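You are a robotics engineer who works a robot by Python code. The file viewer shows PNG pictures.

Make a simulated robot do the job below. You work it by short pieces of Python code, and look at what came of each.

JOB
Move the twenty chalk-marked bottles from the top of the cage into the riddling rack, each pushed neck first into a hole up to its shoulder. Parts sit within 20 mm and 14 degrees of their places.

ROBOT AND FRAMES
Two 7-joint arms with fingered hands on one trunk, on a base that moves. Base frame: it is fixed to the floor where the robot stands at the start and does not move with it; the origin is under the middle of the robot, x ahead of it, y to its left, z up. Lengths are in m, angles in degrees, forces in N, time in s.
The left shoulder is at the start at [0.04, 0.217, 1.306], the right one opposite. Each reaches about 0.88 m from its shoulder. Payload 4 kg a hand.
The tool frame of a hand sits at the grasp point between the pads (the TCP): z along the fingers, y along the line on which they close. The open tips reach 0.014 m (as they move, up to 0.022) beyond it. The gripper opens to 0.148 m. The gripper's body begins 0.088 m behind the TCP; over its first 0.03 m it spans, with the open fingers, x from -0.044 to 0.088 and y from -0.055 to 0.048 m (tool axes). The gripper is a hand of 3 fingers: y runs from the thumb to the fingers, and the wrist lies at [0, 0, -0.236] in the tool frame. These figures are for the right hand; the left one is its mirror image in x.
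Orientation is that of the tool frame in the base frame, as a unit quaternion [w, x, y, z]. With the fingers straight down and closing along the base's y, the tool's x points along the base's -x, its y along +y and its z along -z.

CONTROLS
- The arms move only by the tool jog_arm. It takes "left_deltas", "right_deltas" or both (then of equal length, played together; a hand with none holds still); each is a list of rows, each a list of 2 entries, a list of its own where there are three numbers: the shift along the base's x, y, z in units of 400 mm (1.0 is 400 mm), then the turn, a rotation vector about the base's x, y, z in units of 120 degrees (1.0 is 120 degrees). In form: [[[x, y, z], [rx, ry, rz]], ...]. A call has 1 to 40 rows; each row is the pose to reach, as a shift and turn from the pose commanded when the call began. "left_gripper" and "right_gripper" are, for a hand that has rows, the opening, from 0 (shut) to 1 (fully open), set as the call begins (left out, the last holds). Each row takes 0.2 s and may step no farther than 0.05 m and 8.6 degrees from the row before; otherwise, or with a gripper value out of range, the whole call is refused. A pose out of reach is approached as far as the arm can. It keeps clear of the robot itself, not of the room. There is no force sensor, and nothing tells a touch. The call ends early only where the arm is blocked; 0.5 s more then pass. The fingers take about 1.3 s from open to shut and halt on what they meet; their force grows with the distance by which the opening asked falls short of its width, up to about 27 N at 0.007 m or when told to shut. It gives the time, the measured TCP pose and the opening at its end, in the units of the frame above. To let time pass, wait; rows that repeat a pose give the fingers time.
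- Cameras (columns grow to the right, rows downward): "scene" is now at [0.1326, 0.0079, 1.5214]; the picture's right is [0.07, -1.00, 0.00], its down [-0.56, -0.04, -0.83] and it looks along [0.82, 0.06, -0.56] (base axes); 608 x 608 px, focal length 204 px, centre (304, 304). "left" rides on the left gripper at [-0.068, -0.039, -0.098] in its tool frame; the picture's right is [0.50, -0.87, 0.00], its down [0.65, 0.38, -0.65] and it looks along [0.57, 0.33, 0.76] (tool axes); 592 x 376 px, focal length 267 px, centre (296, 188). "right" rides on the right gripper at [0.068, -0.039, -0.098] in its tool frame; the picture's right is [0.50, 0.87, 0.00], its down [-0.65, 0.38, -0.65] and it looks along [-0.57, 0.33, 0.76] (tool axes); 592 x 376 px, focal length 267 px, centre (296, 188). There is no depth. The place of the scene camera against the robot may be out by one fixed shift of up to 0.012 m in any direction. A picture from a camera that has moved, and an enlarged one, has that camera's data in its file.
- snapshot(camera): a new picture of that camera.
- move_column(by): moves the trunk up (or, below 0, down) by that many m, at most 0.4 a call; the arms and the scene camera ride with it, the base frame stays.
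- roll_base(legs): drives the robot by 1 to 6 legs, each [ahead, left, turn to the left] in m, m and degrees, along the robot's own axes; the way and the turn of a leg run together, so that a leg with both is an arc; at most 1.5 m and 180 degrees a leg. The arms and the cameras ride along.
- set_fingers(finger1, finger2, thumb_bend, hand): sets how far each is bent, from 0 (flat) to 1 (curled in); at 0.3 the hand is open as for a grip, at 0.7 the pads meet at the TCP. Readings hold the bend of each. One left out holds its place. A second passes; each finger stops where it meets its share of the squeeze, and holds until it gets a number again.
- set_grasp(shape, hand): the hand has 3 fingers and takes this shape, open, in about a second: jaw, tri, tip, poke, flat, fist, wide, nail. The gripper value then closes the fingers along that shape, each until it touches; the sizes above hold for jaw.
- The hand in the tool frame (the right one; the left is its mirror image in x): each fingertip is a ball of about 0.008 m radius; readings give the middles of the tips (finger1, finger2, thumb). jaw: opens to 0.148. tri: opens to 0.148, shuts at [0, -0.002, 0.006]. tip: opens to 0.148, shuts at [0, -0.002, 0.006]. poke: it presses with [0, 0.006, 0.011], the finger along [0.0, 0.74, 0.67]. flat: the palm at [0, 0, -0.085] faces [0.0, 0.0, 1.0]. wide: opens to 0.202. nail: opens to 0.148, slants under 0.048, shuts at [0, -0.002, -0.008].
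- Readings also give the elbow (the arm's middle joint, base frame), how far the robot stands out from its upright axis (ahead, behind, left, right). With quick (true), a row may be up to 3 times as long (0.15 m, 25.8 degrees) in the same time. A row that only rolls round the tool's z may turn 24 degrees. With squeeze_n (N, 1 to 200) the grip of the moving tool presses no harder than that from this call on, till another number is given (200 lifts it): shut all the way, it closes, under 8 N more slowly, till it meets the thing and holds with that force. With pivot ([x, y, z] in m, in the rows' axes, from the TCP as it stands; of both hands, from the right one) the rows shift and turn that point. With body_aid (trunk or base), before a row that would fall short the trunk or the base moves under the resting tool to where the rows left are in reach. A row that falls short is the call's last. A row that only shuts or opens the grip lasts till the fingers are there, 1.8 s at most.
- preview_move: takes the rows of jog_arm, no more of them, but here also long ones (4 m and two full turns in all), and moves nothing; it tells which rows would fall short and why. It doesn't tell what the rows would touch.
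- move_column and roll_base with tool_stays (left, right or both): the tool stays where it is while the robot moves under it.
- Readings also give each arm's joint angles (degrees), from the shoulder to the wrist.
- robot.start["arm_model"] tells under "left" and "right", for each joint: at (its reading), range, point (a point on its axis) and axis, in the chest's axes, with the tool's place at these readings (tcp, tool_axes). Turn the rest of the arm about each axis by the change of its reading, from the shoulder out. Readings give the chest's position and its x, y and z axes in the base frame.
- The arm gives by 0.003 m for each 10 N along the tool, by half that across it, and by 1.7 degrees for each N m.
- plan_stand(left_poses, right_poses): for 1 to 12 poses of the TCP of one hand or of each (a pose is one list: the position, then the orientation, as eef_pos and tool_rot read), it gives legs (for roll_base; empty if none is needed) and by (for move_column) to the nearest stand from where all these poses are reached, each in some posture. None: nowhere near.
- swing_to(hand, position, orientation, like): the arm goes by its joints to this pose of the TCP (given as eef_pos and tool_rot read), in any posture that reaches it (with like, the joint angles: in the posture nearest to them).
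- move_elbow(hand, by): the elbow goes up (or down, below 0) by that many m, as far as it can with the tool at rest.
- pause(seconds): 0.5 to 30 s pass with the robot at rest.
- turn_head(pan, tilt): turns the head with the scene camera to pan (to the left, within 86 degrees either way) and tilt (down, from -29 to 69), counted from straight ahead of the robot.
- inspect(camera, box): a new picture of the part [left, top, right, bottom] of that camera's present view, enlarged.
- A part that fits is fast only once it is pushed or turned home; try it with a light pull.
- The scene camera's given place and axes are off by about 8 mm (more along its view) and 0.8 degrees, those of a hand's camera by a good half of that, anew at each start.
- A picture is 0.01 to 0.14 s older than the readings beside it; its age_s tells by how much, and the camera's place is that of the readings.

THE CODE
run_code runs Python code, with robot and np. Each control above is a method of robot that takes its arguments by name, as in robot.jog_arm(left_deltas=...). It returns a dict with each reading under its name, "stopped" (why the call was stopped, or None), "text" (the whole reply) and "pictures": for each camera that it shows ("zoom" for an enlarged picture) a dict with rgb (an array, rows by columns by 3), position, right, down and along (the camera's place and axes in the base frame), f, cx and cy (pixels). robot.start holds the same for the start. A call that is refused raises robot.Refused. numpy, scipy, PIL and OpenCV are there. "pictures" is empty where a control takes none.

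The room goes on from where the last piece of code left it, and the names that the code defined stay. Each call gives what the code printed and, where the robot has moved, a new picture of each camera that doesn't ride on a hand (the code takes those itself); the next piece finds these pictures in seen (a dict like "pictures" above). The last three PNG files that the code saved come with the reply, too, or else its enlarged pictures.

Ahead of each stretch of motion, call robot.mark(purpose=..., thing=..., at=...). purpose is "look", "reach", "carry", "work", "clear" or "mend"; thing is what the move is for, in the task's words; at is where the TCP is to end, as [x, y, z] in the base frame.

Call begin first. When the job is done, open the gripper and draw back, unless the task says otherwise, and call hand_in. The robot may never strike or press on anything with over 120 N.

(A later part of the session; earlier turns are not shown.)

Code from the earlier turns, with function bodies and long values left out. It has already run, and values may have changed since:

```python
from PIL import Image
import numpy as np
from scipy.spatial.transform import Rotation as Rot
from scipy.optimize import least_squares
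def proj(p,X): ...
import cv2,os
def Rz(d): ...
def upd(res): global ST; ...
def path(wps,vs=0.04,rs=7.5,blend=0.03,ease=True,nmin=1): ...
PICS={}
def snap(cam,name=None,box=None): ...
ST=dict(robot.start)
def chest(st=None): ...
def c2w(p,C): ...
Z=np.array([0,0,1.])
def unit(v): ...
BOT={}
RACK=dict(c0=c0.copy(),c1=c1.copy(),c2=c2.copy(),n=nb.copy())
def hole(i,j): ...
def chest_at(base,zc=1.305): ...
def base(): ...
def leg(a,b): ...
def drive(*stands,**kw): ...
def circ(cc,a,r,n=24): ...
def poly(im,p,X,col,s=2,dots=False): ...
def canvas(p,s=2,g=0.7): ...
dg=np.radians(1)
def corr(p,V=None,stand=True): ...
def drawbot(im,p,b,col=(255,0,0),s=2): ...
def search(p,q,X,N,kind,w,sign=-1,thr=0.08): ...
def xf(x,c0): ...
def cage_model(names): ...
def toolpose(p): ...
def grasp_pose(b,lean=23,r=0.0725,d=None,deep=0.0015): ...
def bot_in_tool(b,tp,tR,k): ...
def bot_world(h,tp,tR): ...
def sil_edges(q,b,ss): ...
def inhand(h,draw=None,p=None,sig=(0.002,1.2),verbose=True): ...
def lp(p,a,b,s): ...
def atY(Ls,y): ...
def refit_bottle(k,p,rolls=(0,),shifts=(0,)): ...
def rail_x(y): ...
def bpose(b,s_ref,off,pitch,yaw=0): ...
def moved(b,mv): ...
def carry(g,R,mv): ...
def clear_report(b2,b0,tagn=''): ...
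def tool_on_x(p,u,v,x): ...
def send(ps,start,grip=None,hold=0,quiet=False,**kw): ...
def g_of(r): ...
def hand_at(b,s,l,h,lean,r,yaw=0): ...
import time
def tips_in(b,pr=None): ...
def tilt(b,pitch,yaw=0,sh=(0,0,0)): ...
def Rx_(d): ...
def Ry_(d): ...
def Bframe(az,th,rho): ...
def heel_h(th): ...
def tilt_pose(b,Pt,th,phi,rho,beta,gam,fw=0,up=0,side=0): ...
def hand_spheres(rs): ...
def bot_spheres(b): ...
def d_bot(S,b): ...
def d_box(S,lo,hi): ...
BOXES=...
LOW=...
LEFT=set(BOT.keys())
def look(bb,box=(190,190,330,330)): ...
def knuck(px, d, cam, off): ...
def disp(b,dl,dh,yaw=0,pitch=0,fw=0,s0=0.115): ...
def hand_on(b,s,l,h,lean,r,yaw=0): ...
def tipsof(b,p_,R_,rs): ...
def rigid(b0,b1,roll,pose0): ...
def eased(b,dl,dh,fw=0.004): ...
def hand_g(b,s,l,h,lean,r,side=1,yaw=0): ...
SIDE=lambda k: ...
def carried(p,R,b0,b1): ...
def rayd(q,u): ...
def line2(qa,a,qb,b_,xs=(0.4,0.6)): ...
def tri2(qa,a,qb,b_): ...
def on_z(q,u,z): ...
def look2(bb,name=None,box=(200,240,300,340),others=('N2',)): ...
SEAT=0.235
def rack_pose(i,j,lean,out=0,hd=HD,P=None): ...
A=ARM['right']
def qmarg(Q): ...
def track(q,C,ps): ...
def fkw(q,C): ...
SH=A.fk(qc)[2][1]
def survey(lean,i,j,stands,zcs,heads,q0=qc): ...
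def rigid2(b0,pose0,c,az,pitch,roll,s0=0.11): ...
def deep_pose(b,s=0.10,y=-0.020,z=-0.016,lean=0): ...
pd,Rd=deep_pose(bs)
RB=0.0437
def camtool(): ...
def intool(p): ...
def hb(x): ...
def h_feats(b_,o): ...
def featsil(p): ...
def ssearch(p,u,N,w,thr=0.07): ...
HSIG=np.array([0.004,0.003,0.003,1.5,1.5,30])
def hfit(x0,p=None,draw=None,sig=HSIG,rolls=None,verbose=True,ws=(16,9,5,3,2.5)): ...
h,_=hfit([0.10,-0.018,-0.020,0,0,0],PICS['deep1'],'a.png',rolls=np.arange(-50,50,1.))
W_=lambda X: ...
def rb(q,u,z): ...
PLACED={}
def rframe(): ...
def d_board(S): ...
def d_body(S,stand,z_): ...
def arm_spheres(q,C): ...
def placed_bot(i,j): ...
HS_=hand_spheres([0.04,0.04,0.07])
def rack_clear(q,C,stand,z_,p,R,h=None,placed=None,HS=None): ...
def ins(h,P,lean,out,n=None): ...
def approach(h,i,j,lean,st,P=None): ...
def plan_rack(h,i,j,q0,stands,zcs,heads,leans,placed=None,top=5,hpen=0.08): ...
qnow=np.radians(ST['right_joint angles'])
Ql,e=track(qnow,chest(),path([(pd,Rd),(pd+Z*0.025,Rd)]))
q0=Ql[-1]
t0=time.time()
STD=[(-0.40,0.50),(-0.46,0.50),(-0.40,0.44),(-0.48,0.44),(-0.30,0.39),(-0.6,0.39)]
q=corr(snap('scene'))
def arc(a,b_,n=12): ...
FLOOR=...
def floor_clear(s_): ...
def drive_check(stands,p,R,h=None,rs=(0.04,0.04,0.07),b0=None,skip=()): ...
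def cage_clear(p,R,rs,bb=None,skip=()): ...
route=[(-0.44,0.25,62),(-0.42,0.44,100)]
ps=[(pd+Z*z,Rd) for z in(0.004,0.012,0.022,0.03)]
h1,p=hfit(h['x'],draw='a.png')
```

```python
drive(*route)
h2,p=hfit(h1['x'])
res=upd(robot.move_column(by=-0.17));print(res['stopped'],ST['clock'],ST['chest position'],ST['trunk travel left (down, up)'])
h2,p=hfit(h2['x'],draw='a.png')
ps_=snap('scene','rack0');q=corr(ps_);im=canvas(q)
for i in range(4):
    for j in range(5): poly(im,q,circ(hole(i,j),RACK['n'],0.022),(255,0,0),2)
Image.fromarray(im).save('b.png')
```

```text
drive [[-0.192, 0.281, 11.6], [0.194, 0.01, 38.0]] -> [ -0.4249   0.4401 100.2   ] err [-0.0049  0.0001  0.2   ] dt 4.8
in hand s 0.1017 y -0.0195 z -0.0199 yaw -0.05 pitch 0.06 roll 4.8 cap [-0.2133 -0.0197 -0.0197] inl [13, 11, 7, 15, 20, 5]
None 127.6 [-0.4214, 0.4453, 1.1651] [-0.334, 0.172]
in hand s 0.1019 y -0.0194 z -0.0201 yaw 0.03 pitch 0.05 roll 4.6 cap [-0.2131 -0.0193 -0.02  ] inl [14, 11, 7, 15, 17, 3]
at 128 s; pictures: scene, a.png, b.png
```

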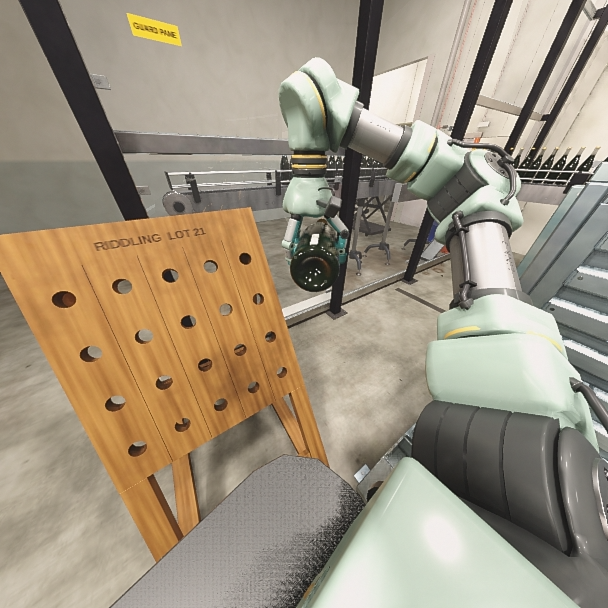

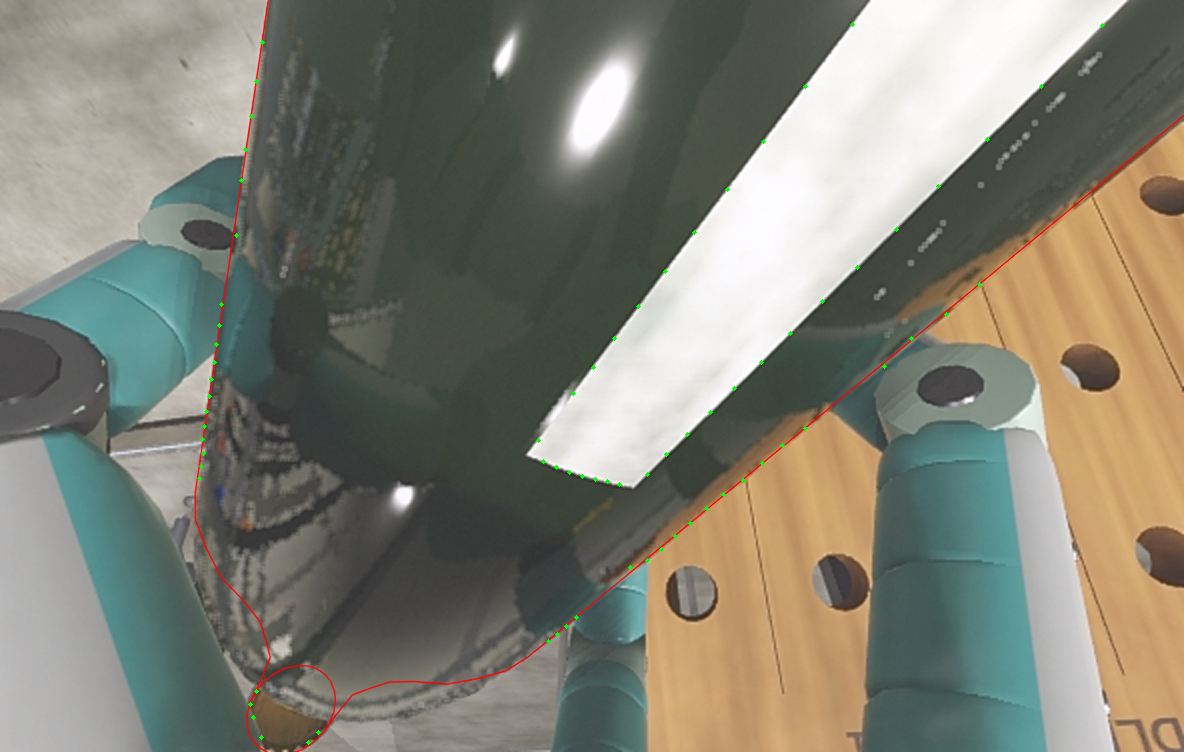

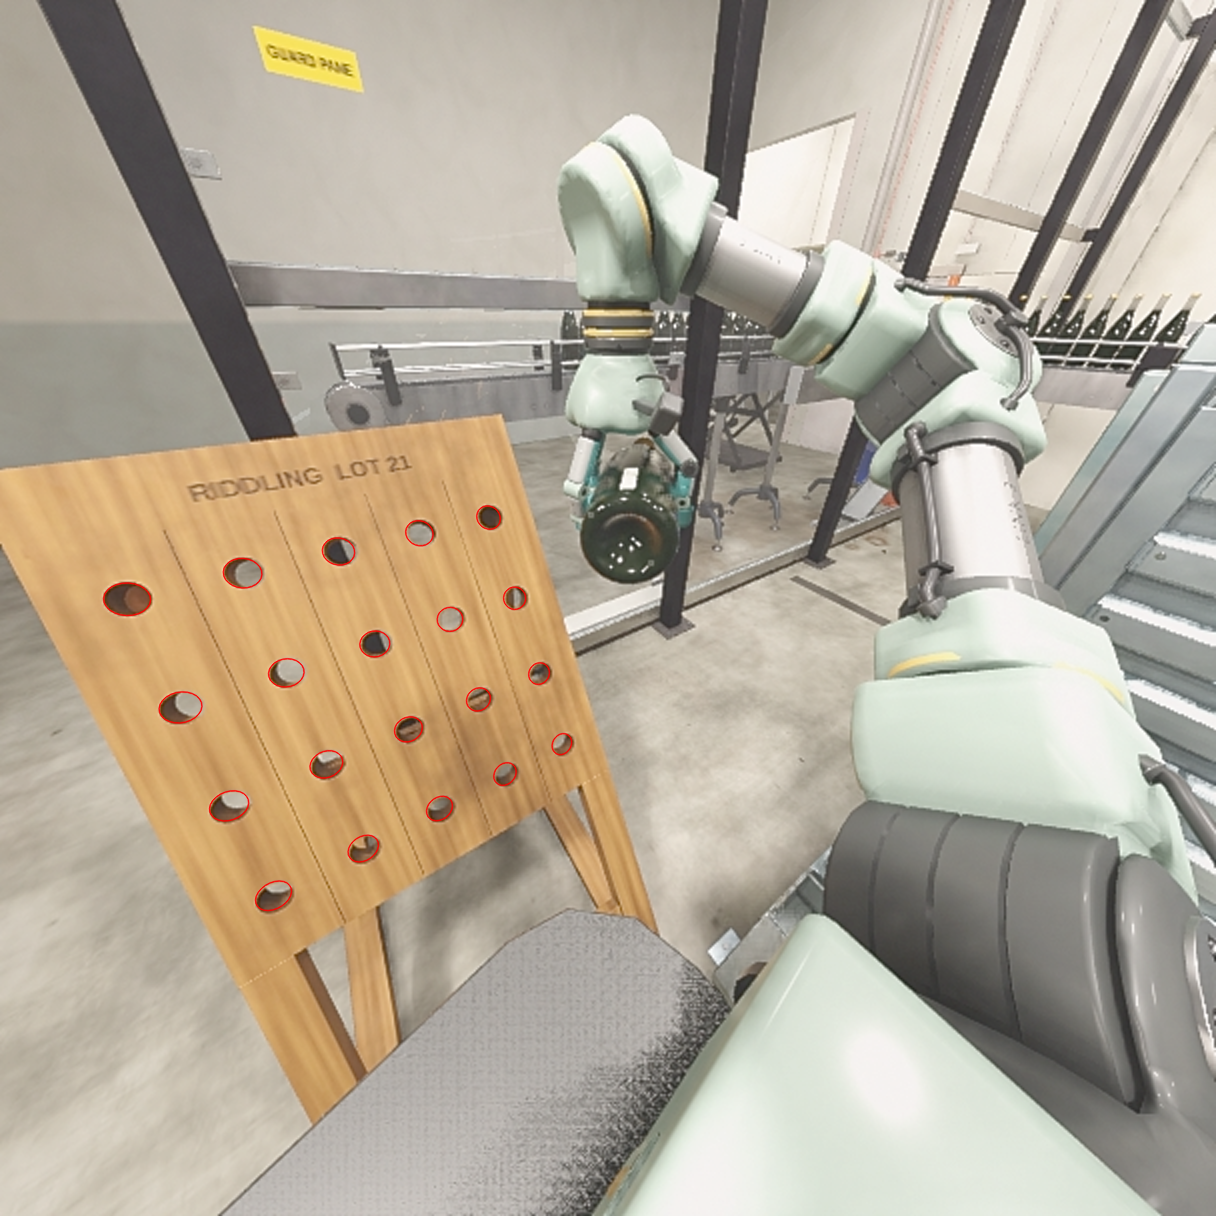

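```python
def hole_edges(q,P,n,r=0.022,m=28):
    X=circ(P,n,r,m)[:-1]
    if ((X-q['position'])@q['along']).min()<0.03: return np.zeros((0,3)),np.zeros((0,2))
    u=proj(q,X);d=np.roll(u,-1,0)-np.roll(u,1,0);N=np.stack([d[:,1],-d[:,0]],1);N/=np.linalg.norm(N,axis=1)[:,None];N*=np.sign(((u-u.mean(0))*N).sum(1))[:,None]
    return X,N
def zoom_at(P,cam='scene',half=50,q0=None):
    q0=q0 or corr(snap(cam));u=proj(q0,P)[0];H,W=q0['rgb'].shape[:2]
    x=int(np.clip(u[0],half,W-half));y=int(np.clip(u[1],half,H-half));return snap(cam,box=(x-half,y-half,x+half,y+half))
qs0=corr(PICS['rack0'])
ZS=[zoom_at(P,q0=qs0) for P in[(hole(3,4)+hole(2,3))/2,(hole(1,4)+hole(0,3))/2,(hole(3,0)+hole(2,1))/2,(hole(1,0)+hole(0,1))/2,hole(1.5,2)]]
ph=snap('right','rack0h')
tiles=[]
for z in ZS[:4]:
    q=corr(z);im=canvas(q,1,0.9).copy()
    for i in range(4):
        for j in range(5):
            poly(im,q,circ(hole(i,j),RACK['n'],0.022),(255,0,0),1);poly(im,q,circ(hole(i,j)-RACK['n']*0.03,RACK['n'],0.022),(0,0,255),1)
    tiles.append(im)
Image.fromarray(np.vstack([np.hstack([tiles[3],tiles[1]]),np.hstack([tiles[2],tiles[0]])])).save('b.png')
q=corr(ph);im=canvas(q)
for i in range(4):
    for j in range(5): poly(im,q,circ(hole(i,j),RACK['n'],0.022),(255,0,0),2);poly(im,q,circ(hole(i,j)-RACK['n']*0.03,RACK['n'],0.022),(0,0,255),2)
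Image.fromarray(im).save('a.png')
```

```text
at 128 s; pictures: b.png, a.png
```

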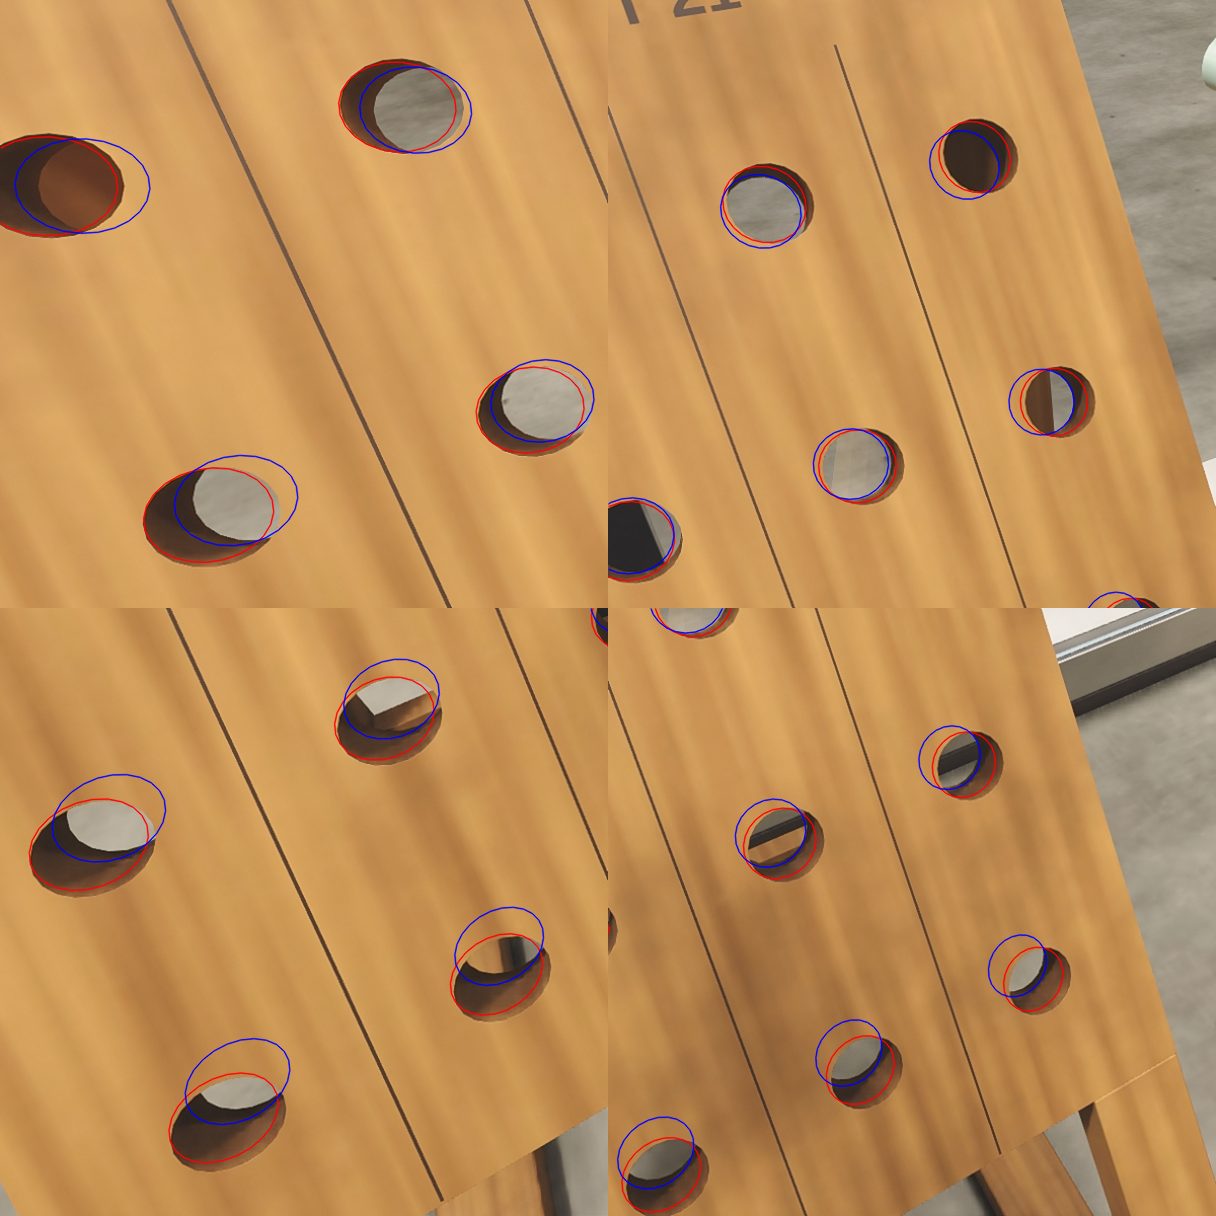

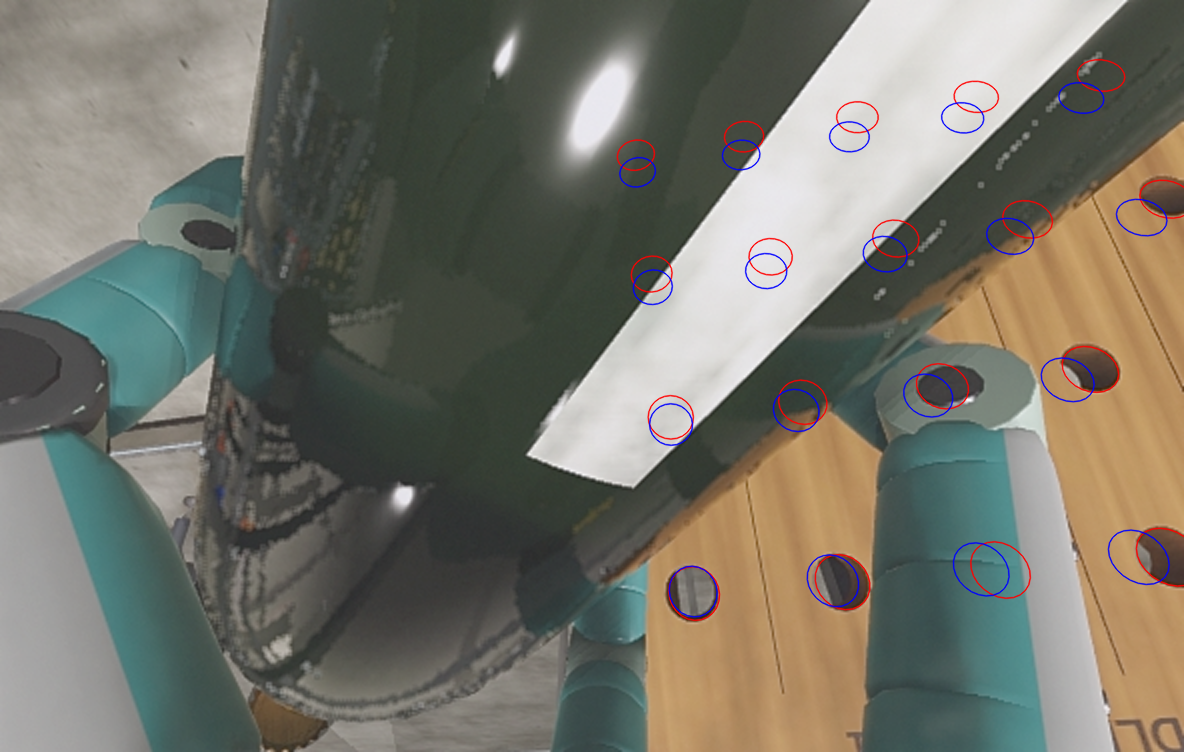

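```python
def featrear(p):
    if '_frear' not in p:
        a=np.asarray(p['rgb']).astype(np.float32);p['_frear']=cv2.GaussianBlur(np.clip((a[...,2]-50)/80,0,1),(0,0),0.7)
    return p['_frear']
def rack_fit(pics,free_hand=True):
    ex,eu,n=rframe();c_=hole(1.5,2);qs=[corr(p) for p in pics]
    def model(x):
        R=Rot.from_rotvec(x[3:6]).as_matrix();return (lambda i,j:c_+x[:3]+R@(ex*(j-2)*(0.126+x[6])-eu*(i-1.5)*(0.161+x[7]))),R@n,0.0235+x[8]
    sig=np.array([.01,.01,.01,.02,.02,.02,.002,.002,.002,.004,.004,.004]);x=np.zeros(12)
    def cam(k,x):
        q=qs[k]
        if q['cam']=='right': q=dict(q);q['position']=q['position']+x[9:12]
        return q
    for w in(4,2.5,1.5,1.2):
        D=[];hf,nn,r=model(x)
        for k,p in enumerate(pics):
            q=cam(k,x)
            for i in range(4):
                for j in range(5):
                    X,N=hole_edges(q,hf(i,j),nn,r)
                    e,ok=search(p,q,X,N,'hole',w*max(1.3,q['f']/400),1,0.12)
                    if ok.sum()>=14: D.append((k,i,j,N,e,ok))
        def F(y):
            x=y*sig;hf,nn,r=model(x);o=[]
            for k,i,j,N,e,ok in D:
                q=cam(k,x);o.append(((proj(q,circ(hf(i,j),nn,r,28)[:-1])-e)*N).sum(1)[ok]/max(1,q['f']/600))
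            r_=np.concatenate(o);return np.r_[np.sign(r_)*0.5*np.sqrt(np.log1p((r_/0.5)**2)),y]
        s=least_squares(F,x/sig);x=s.x*sig
    print('n holes',len(D),'rms',np.sqrt(np.mean(s.fun[:-12]**2)).round(3),'shift mm',(x[:3]*1000).round(1),'rot',np.degrees(x[3:6]).round(2),'pitch',(0.126+x[6]).round(5),(0.161+x[7]).round(5),'r',(0.0235+x[8]).round(4),'hand shift',(x[9:]*1000).round(1))
    return model(x),x
(hf,nn,rr),xr=rack_fit(ZS+[ph])
print(nn,np.degrees(np.arcsin(nn[2])),hf(3,4),hole(3,4))
# rear rim
def rear_fit(pics):
    qs=[corr(p) for p in pics];ex=unit(hf(0,1)-hf(0,0));eu=np.cross(nn,ex);x=np.array([0,0,0.038,0.0215])
    for w in(10,5,3):
        D=[]
        for k,(p,q) in enumerate(zip(pics,qs)):
            p['_frear']=featrear(p)
            for i in range(4):
                for j in range(5):
                    P=hf(i,j)+ex*x[0]+eu*x[1]-nn*x[2];X,N=hole_edges(q,P,nn,x[3],40);o=q['position'];t=((hf(i,j)-o)@nn)/((X-o)@nn);Y=o+(X-o)*t[:,None]
                    e,ok=search(p,q,X,N,'rear',w,-1,0.2);ok&=np.linalg.norm(Y-hf(i,j),axis=1)<rr-0.003
                    if ok.sum()>=6: D.append((q,i,j,N,e,ok))
        F=lambda x:np.concatenate([((proj(q,circ(hf(i,j)+ex*x[0]+eu*x[1]-nn*x[2],nn,x[3],40)[:-1])-e)*N).sum(1)[ok] for q,i,j,N,e,ok in D])
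        s=least_squares(F,x,loss='cauchy',x_scale=0.001);x=s.x
    print(len(D),'rear rim offset/depth/radius mm',(x*1000).round(1),np.sqrt(np.mean(s.fun**2)))
rear_fit(ZS)
```

```text
n holes 28 rms 0.137 shift mm [ 2.8 -3.7  0.6] rot [-0.11  0.06  0.12] pitch 0.12625 0.16159 r 0.023 hand shift [ 1.1 -0.9  0.2]
[ 0.0249 -0.8656  0.5001] 30.008462271141706 [-0.1731  1.0519  0.6369] [-0.1764  1.0558  0.637 ]
12 rear rim offset/depth/radius mm [-0.  -0.1 50.6 23.1] 0.2283177922575699
at 128 s; pictures: none, as the robot has not moved
```

```python
RACK.update(c0=hf(0,0),c1=hf(1,0)-hf(0,0),c2=hf(0,1)-hf(0,0),n=nn);SEAT=0.233
tp,tR=toolpose(ph);tp=tp+xr[9:]
wps=approach(h2,3,4,0,(tp,tR));ps=path(wps,vs=0.045,rs=6,blend=0.04)
sd=tuple(base());z_=ST['chest position'][2];C=chest();Q,e=track(np.radians(ST['right_joint angles']),C,ps)
cl={}
for q_,(p_,R_) in zip(Q,ps):
    for k,v in rack_clear(q_,C,sd,z_,p_,R_,h2).items(): cl[k]=min(cl.get(k,999),int(v*1000))
print(len(ps),e,qmarg(Q).min(0).round(),cl)
res=send(ps,(tp,tR));CMD=ps[-1]
h3,ph=hfit(h2['x'],draw='a.png')
z=zoom_at(hole(3,4)+RACK['n']*0.12,half=70);q=corr(z);im=canvas(q)
tp,tR=toolpose(ph);bw=dict(base=tp+tR@h3['base'],ax=tR@h3['ax']);drawbot(im,q,bw)
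for i in range(4):
    for j in range(5): poly(im,q,circ(hole(i,j),RACK['n'],0.023),(0,255,255),2)
Image.fromarray(im).save('b.png')
```

```text
12 1.5526452038116242e-05 [37. 72. 38. 35. 48. 25. 45.] {'board': 166, 'hbody': 156, 'bbody': 125, 'barm': 92, 'bboard': 21, 'placed': 999}
t 131.3 p [-0.1871  0.84    0.7361] err mm [-0.8  3.1 -1.4] deg [-0.4  0.3 -0.1] J [  74   50 -109   93 -106   95  109] elbow z 1.0842 w 0.0746 bend [0.59, 0.58, 0.43] tips [[18, 27, 3], [-20, 26, 4], [0, -66, 4]]
in hand s 0.1003 y -0.0169 z -0.0203 yaw -1.00 pitch 0.67 roll 4.1 cap [-0.2146 -0.0206 -0.0178] inl [14, 13, 7, 20, 23, 7]
at 131 s; pictures: scene, a.png, b.png
```

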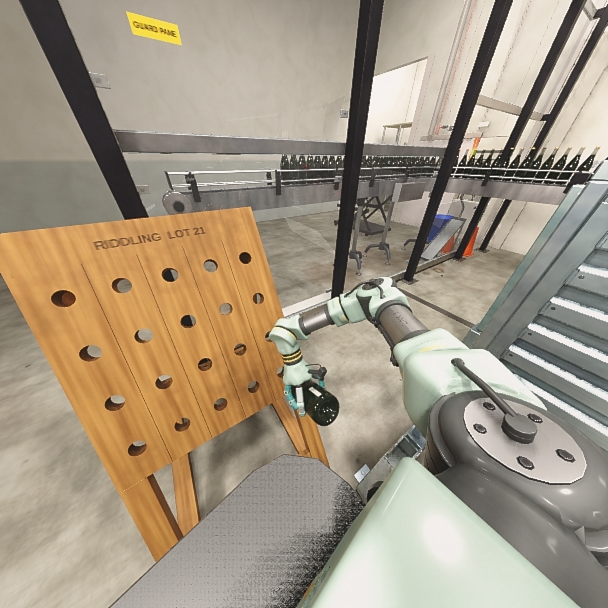

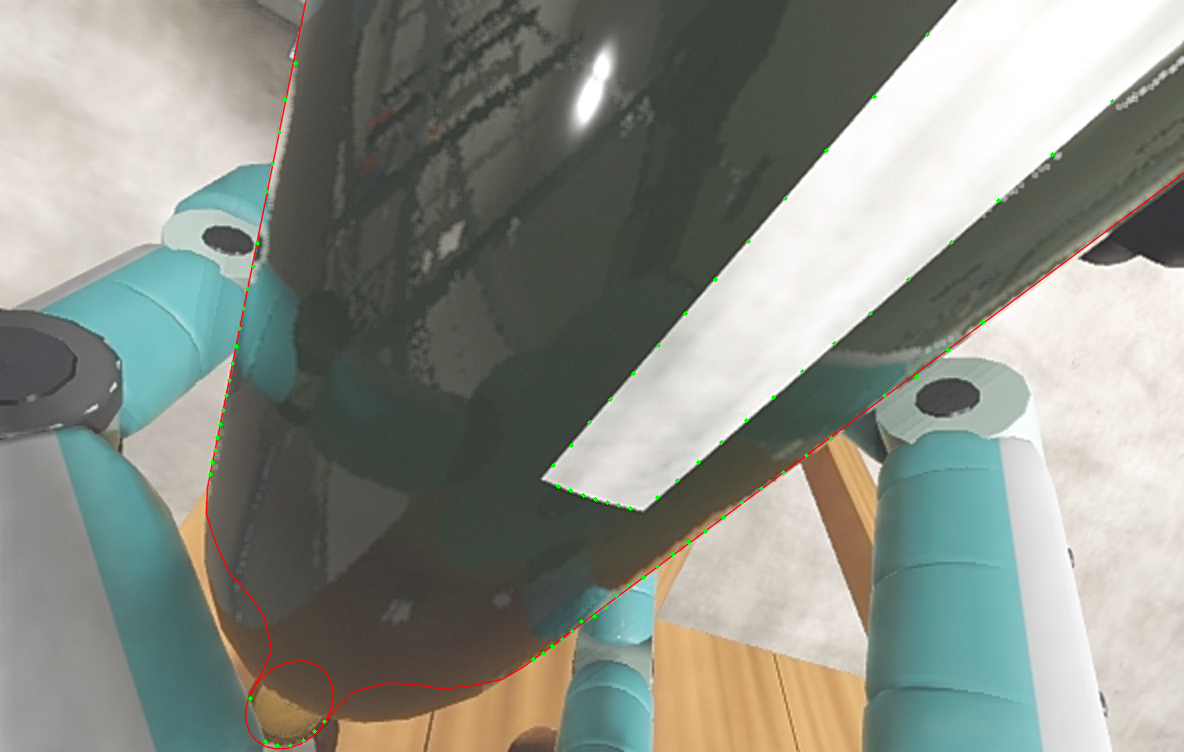

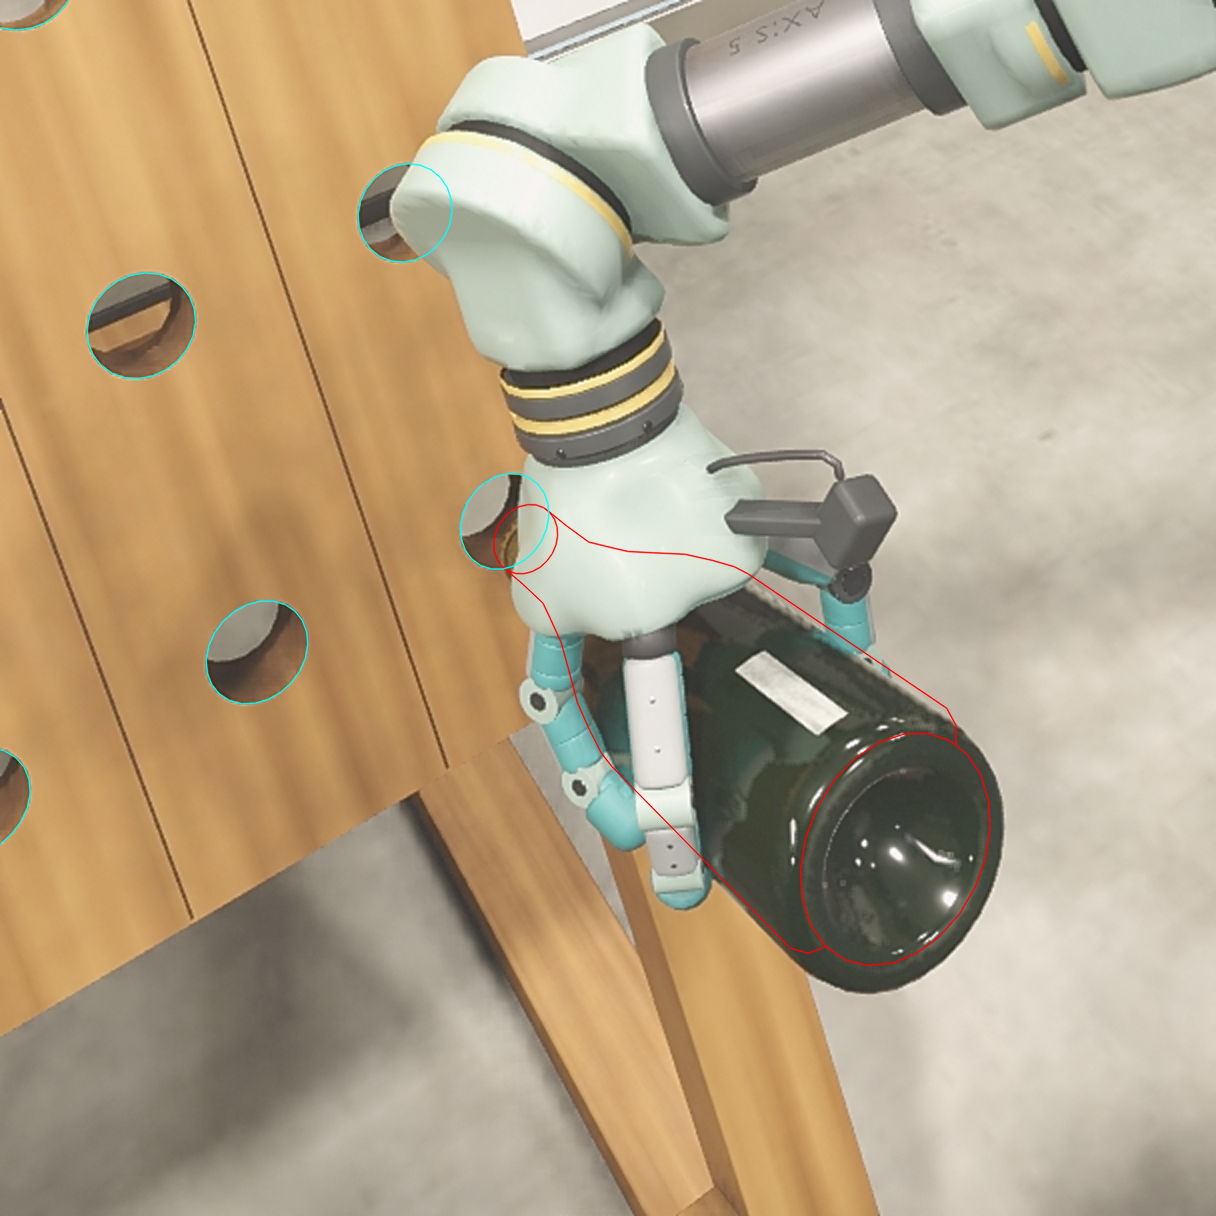

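```python
def s_feats(bw,o):
    """bottle edges for a distant camera: bw has base, ax, u in the world"""
    a=bw['ax'];u=bw['u'];w=np.cross(u,a);ha=0.0125/2/RB
    M=lambda s,t:bw['base']+np.outer(s,a)+(RB+0.0002)*(np.outer(np.cos(t),u)+np.outer(np.sin(t),w))
    s=np.linspace(0.023,0.068,10);t=np.linspace(-0.6,0.6,4)*ha;one=np.ones(10);out=[]
    if unit(o-M([0.045],[0.])[0])@u>0.25:
        out=[('mark',M(s,ha*one),M(s+0.001,ha*one),M(s,0*one)),('mark',M(s,-ha*one),M(s+0.001,-ha*one),M(s,0*one)),('mark',M(0.0725+0*t,t),M(0.0725+0*t,t+0.02),M(0.06+0*t,t)),('mark',M(0.018+0*t,t),M(0.018+0*t,t+0.02),M(0.03+0*t,t))]
    v=o-bw['base'];so=v@a;v=v-a*so;D=np.linalg.norm(v);v/=D;w2=np.cross(a,v);ca=RB/D;sa=np.sqrt(1-ca*ca);s=np.linspace(0.013,0.06,10)
    for sg in(1,-1):
        X=bw['base']+np.outer(s,a)+RB*(ca*v+sg*sa*w2);out.append(('sil',X,X+a*0.001,X-0.005*sg*w2))
    ph_=np.linspace(105,255,20)*dg;rf=FIL
    def C(ph_):
        e=np.outer(np.cos(ph_),v)+np.outer(np.sin(ph_),w2);cen=bw['base']+a*rf+(RB-rf)*e;t_=np.cross(a,e);n_=np.cross(t_,cen-o);n_/=np.linalg.norm(n_,axis=1)[:,None];n_*=np.sign((n_*e).sum(1))[:,None];return cen+rf*n_
    out.append(('sil',C(ph_),C(ph_+0.02),np.tile(bw['base']+a*0.01,(20,1))))
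    return out
FIL=0.010
def h2w(h,tp,tR): return dict(base=tp+tR@h['base'],ax=tR@h['ax'],u=tR@h['u'])
def sfit(h,tp,tR,z,draw=None,sig=(0.003,0.3),holes=None):
    """tool pose from the held bottle as the scene camera sees it"""
    q=corr(z);o=q['position'];sc_=max(1,q['f']/600);sg=np.array([sig[0]]*3+[sig[1]*dg]*3);x=np.zeros(6)
    P=lambda x:(tp+x[:3],Rot.from_rotvec(x[3:]).as_matrix()@tR)
    for w in(10,6,3,2):
        D=[]
        for n,(k,X,X2,Xi) in enumerate(s_feats(h2w(h,*P(x)),o)):
            u=proj(q,X);d=proj(q,X2)-u;d/=np.linalg.norm(d,axis=1)[:,None];N=np.stack([d[:,1],-d[:,0]],1);N*=np.sign(((u-proj(q,Xi))*N).sum(1))[:,None]
            e,ok=ssearch(z,u,N,w*sc_,0.12) if k=='sil' else search(z,q,X,N,'mark',w*sc_,-1,0.12);D.append((n,k,N,e,ok))
        c=max(w/4,0.6)
        def F(y):
            f_=s_feats(h2w(h,*P(y*sg)),o)
            if len(f_)!=len(D): return np.r_[np.zeros(sum(d[4].sum() for d in D)),y]
            r=np.concatenate([((proj(q,f_[n][1])-e)*N).sum(1)[ok] for n,k,N,e,ok in D])/sc_*0.8
            return np.r_[np.sign(r)*c*np.sqrt(np.log1p((r/c)**2)),y]
        s=least_squares(F,x/sg);x=s.x*sg
    f_=s_feats(h2w(h,*P(x)),o);inl=[int((np.abs(((proj(q,f_[n][1])-e)*N).sum(1))[ok]<1.0*sc_).sum()) for n,k,N,e,ok in D]
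    vd=unit(tp-o);print('scene fit shift mm',(x[:3]*1000).round(1),'along view %.1f'%(x[:3]@vd*1000),'rot',np.degrees(x[3:]).round(2),'inl',inl)
    if draw:
        im=canvas(q);drawbot(im,q,h2w(h,*P(x)))
        for n,k,N,e,ok in D:
            for u in e[ok]: cv2.circle(im,(int(u[0]*2),int(u[1]*2)),2,(0,255,0),-1)
        for i in range(4):
            for j in range(5): poly(im,q,circ(hole(i,j),RACK['n'],0.023),(0,255,255),2)
        Image.fromarray(im).save(draw)
    return P(x),inl
def cap_off(h,p,R,P):
    ex,eu,n=rframe();c=p+R@(h['base']+h['ax']*0.315)-P;a=R@h['ax']
    return np.round([c@ex*1000,c@eu*1000,c@n*1000,np.degrees(a@ex),np.degrees(a@eu)],1)
z=zoom_at(hole(3,4)+RACK['n']*0.17,half=50)
(pv,Rv),inl=sfit(h3,tp,tR,z,'b.png')
print('cap off (right, up, out, yaw, pitch): given',cap_off(h3,tp,tR,hole(3,4)),'seen',cap_off(h3,pv,Rv,hole(3,4)),'commanded',cap_off(h3,*CMD,hole(3,4)))
def hq(ph,p,R):
    c=camtool();q=dict(ph);q.update(position=p+R@c['position'],right=R@c['right'],down=R@c['down'],along=R@c['along']);return q
im=canvas(ph)
for (p_,R_),c in(((tp,tR),(255,0,0)),((pv,Rv),(0,255,255))):
    for j in(3,4): poly(im,hq(ph,p_,R_),circ(hole(3,j),RACK['n'],0.023),c,2)
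Image.fromarray(cv2.resize(im[600:752,200:700],None,fx=2.4,fy=2.4,interpolation=cv2.INTER_CUBIC)).save('a.png')
```

```text
scene fit shift mm [-0.1 -3.9 -2.4] along view 0.5 rot [ 0.1   0.14 -0.12] inl [10, 10, 4, 4, 10, 10, 20]
cap off (right, up, out, yaw, pitch): given [ 1.9 -4.  17.2  0.9 -1.1] seen [ 1.9 -7.7 19.5  0.9 -1. ] commanded [ 1.3 -2.1 21.5  1.  -0.6]
at 131 s; pictures: b.png, a.png
```

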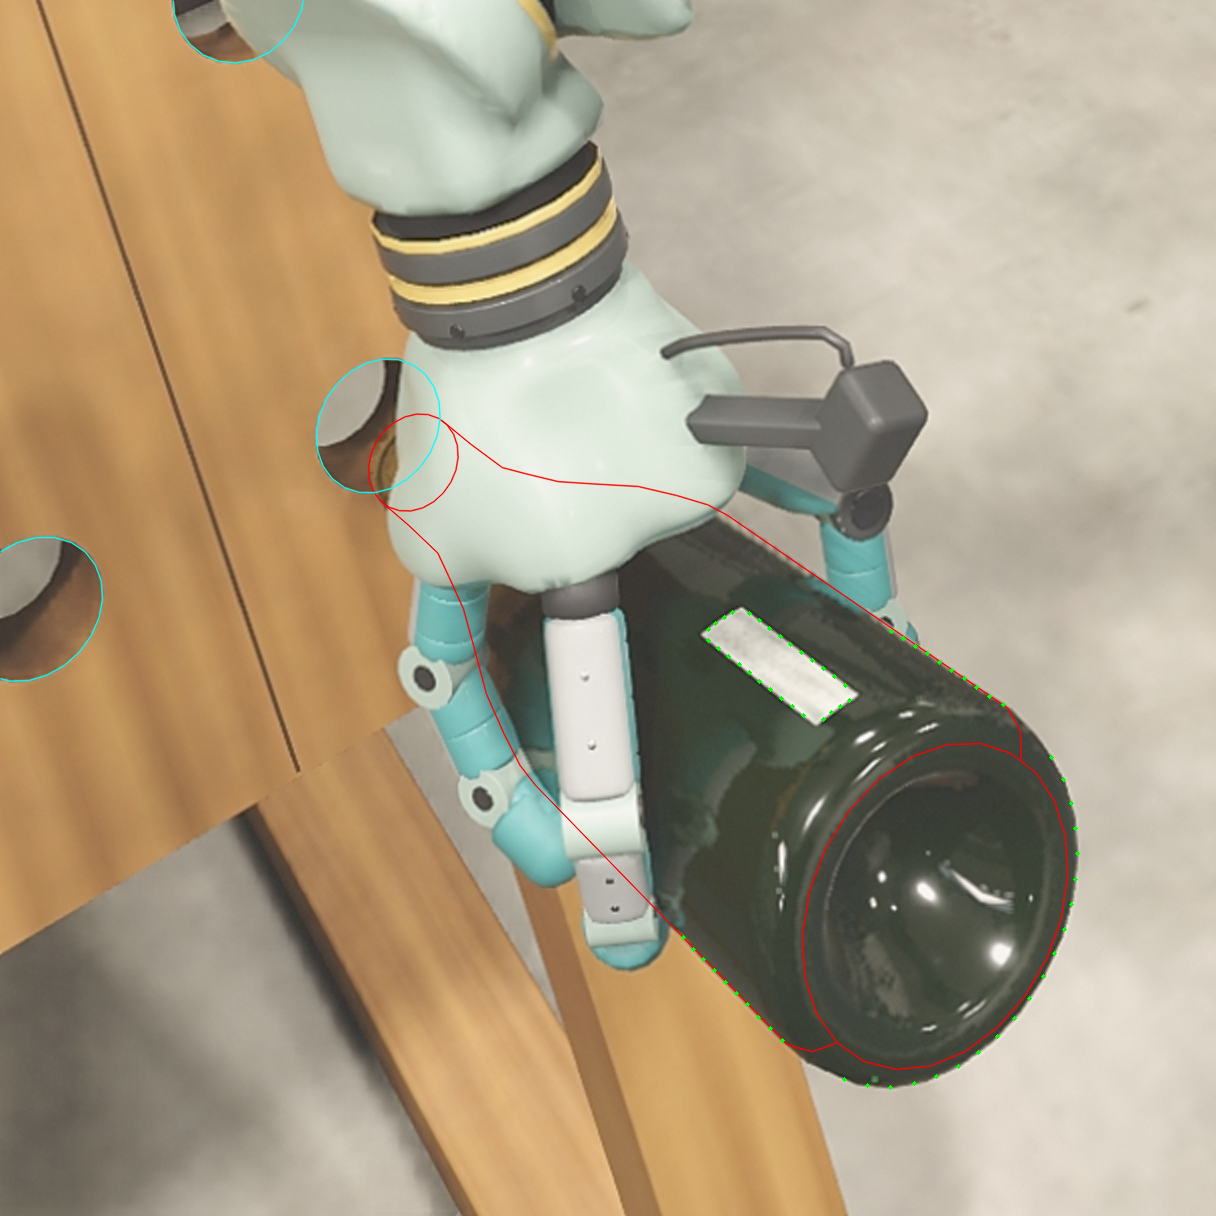

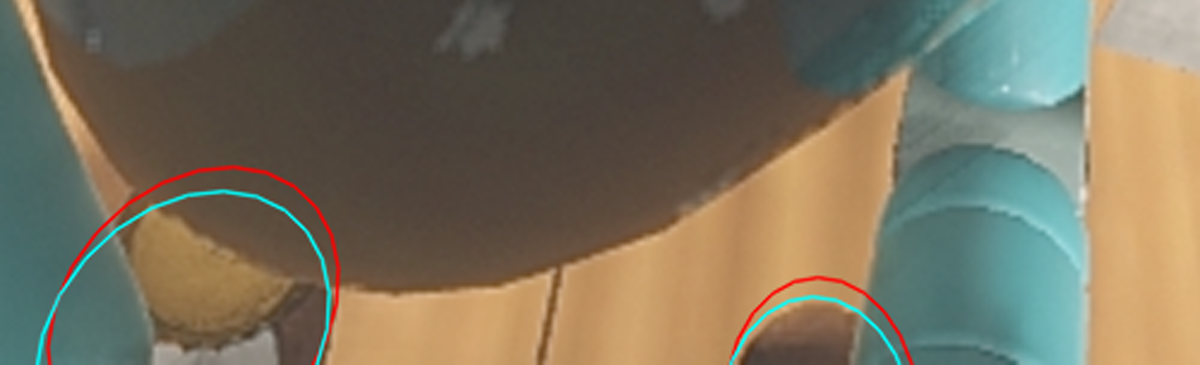

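```python
P=hole(3,4)
robot.mark(purpose='work',thing='chalk-marked bottle, neck first into the hole',at=ins(h3,P,0,0)[0].tolist())
ps=[ins(h3,P,0,o) for o in(0.098,0.090,0.078,0.062,0.045,0.03)]
res=send(ps,(pv,Rv));CMD=ps[-1];print(res['stopped'])
h4,ph=hfit(h3['x'],draw='a.png')
z=zoom_at(P+RACK['n']*0.12,half=50);(pv,Rv),inl=sfit(h4,*CMD,z,'b.png');print(cap_off(h4,pv,Rv,P))
```

```text
t 133.1 p [-0.1867  0.904   0.7029] err mm [-1.1  3.6  2.2] deg [ 0.  -0.2 -0.1] J [  72   41 -109   72 -104   96   96] elbow z 1.0673 w 0.0745 bend [0.59, 0.58, 0.43] tips [[18, 27, 3], [-20, 26, 4], [0, -66, 4]]
None
in hand s 0.1005 y -0.0168 z -0.0202 yaw -0.89 pitch 0.96 roll 4.1 cap [-0.2145 -0.0201 -0.0166] inl [14, 13, 7, 16, 24, 4]
scene fit shift mm [-0.6  0.5 -0.8] along view 0.7 rot [ 0.06  0.11 -0.12] inl [10, 10, 4, 4, 10, 10, 20]
[ -0.8  -1.5 -52.6  -0.1  -0.2]
at 133 s; pictures: scene, a.png, b.png
```

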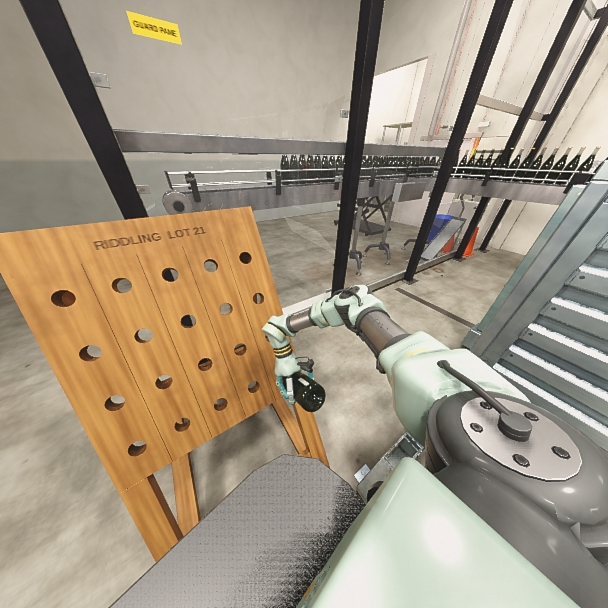

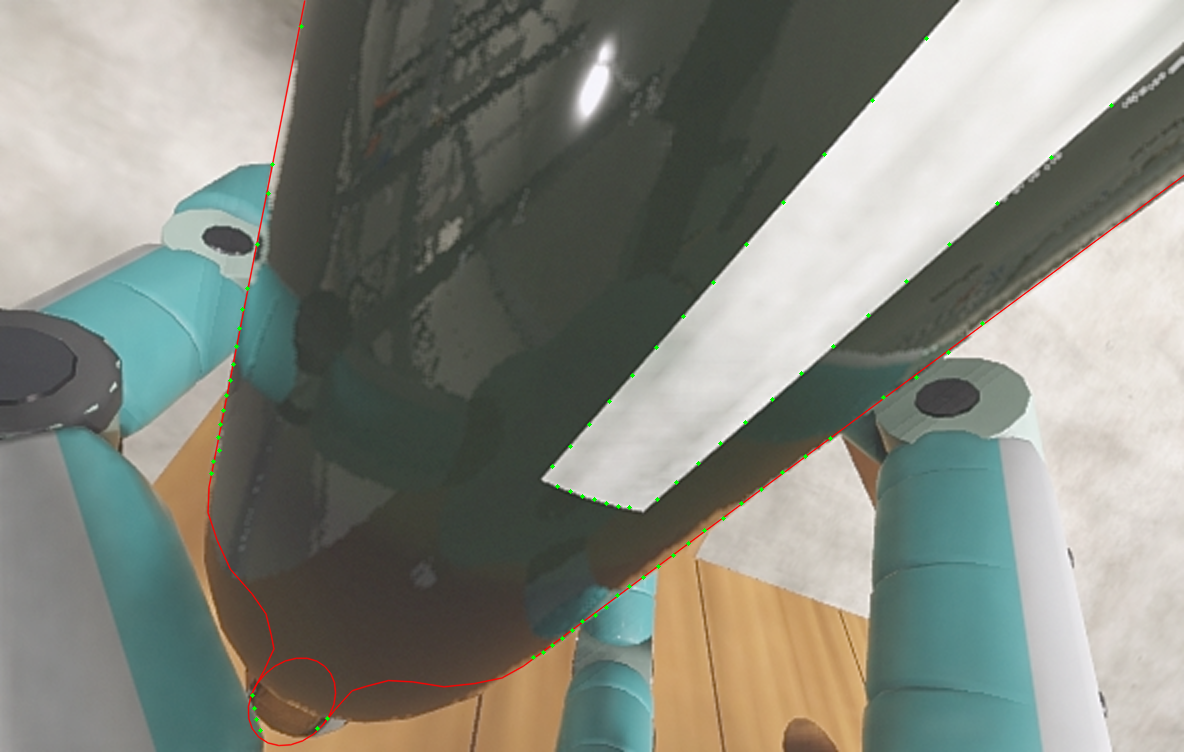

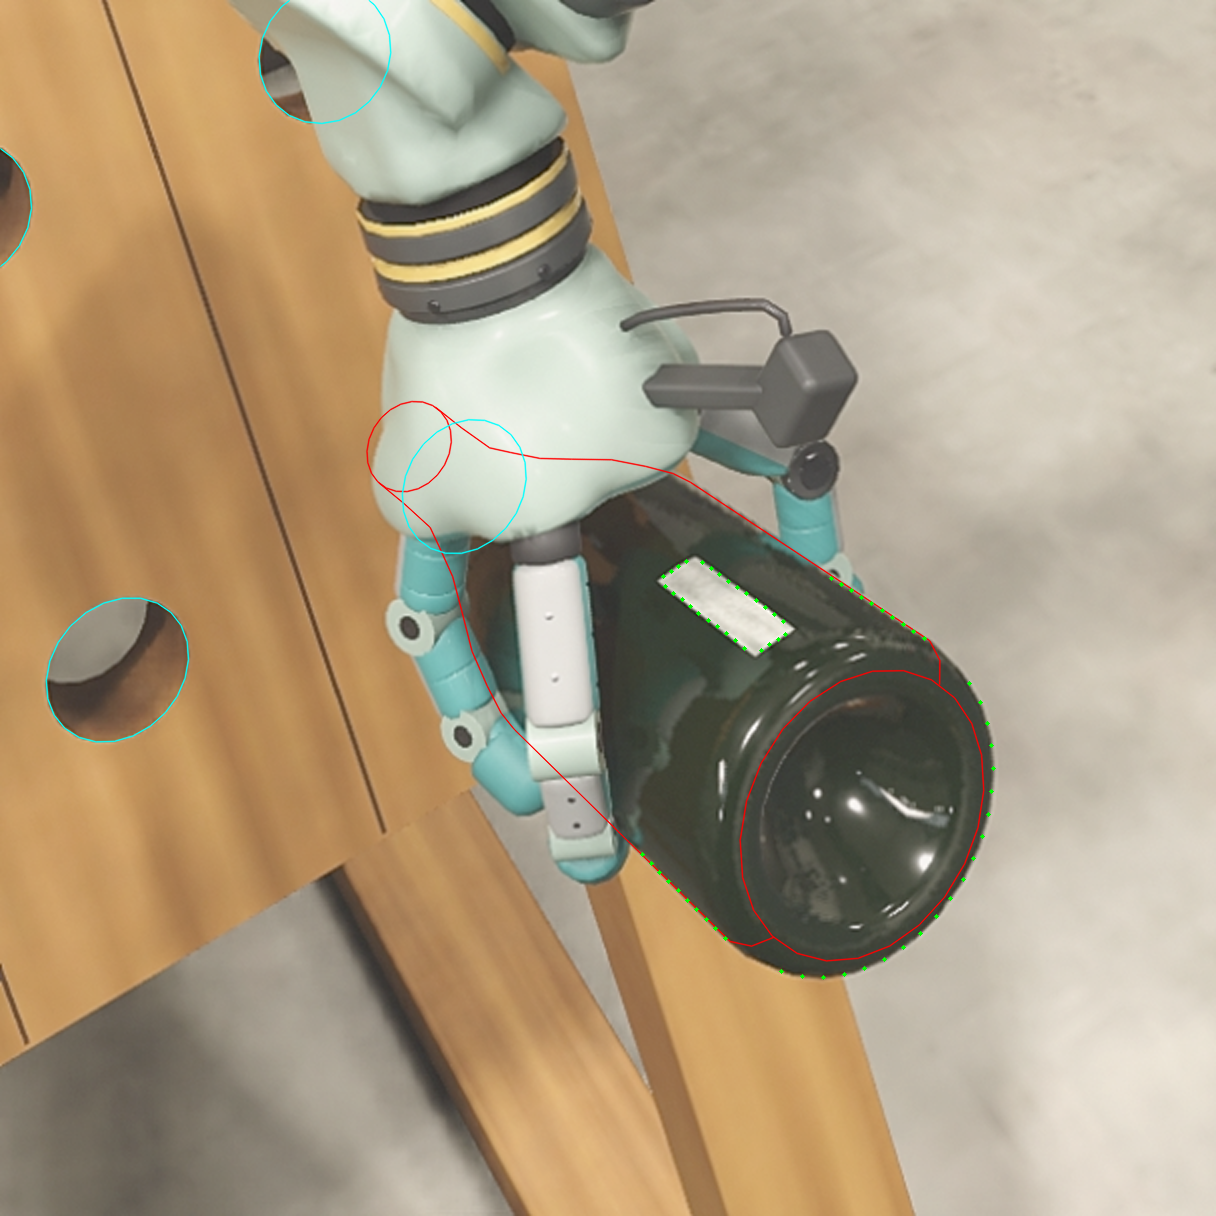

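```python
h4,_=hfit(h3['x'],ph,sig=HSIG*np.array([1,1,1,0.2,0.2,1]))
ps=[ins(h3,P,0,o) for o in(0.018,0.008,0.001,-0.004)]
res=send(ps,(pv,CMD[1]));CMD=ps[-1];print(res['stopped'])
h5,ph=hfit(h3['x'],draw='a.png')
z=zoom_at(P+RACK['n']*0.12,half=50);(pv,Rv),inl=sfit(h5,*CMD,z,'b.png');print(cap_off(h5,pv,Rv,P))
```

```text
in hand s 0.1003 y -0.0168 z -0.0203 yaw -1.04 pitch 0.74 roll 4.1 cap [-0.2147 -0.0207 -0.0175] inl [14, 13, 7, 16, 24, 3]
t 134.3 p [-0.1863  0.9339  0.6871] err mm [0.1 4.1 3.4] deg [ 0.  -0.2 -0.1] J [  71   36 -109   59 -102   97   88] elbow z 1.0531 w 0.0745 bend [0.59, 0.58, 0.43] tips [[18, 27, 3], [-20, 26, 4], [0, -66, 4]]
None
in hand s 0.1004 y -0.0167 z -0.0201 yaw -0.88 pitch 1.04 roll 4.0 cap [-0.2145 -0.02   -0.0163] inl [14, 13, 7, 12, 22, 2]
scene fit shift mm [-1.   0.8 -0.3] along view 0.4 rot [ 0.05  0.1  -0.11] inl [10, 10, 4, 4, 10, 9, 20]
[ -1.4  -1.2 -86.8  -0.1  -0.3]
at 134 s; pictures: scene, a.png, b.png
```

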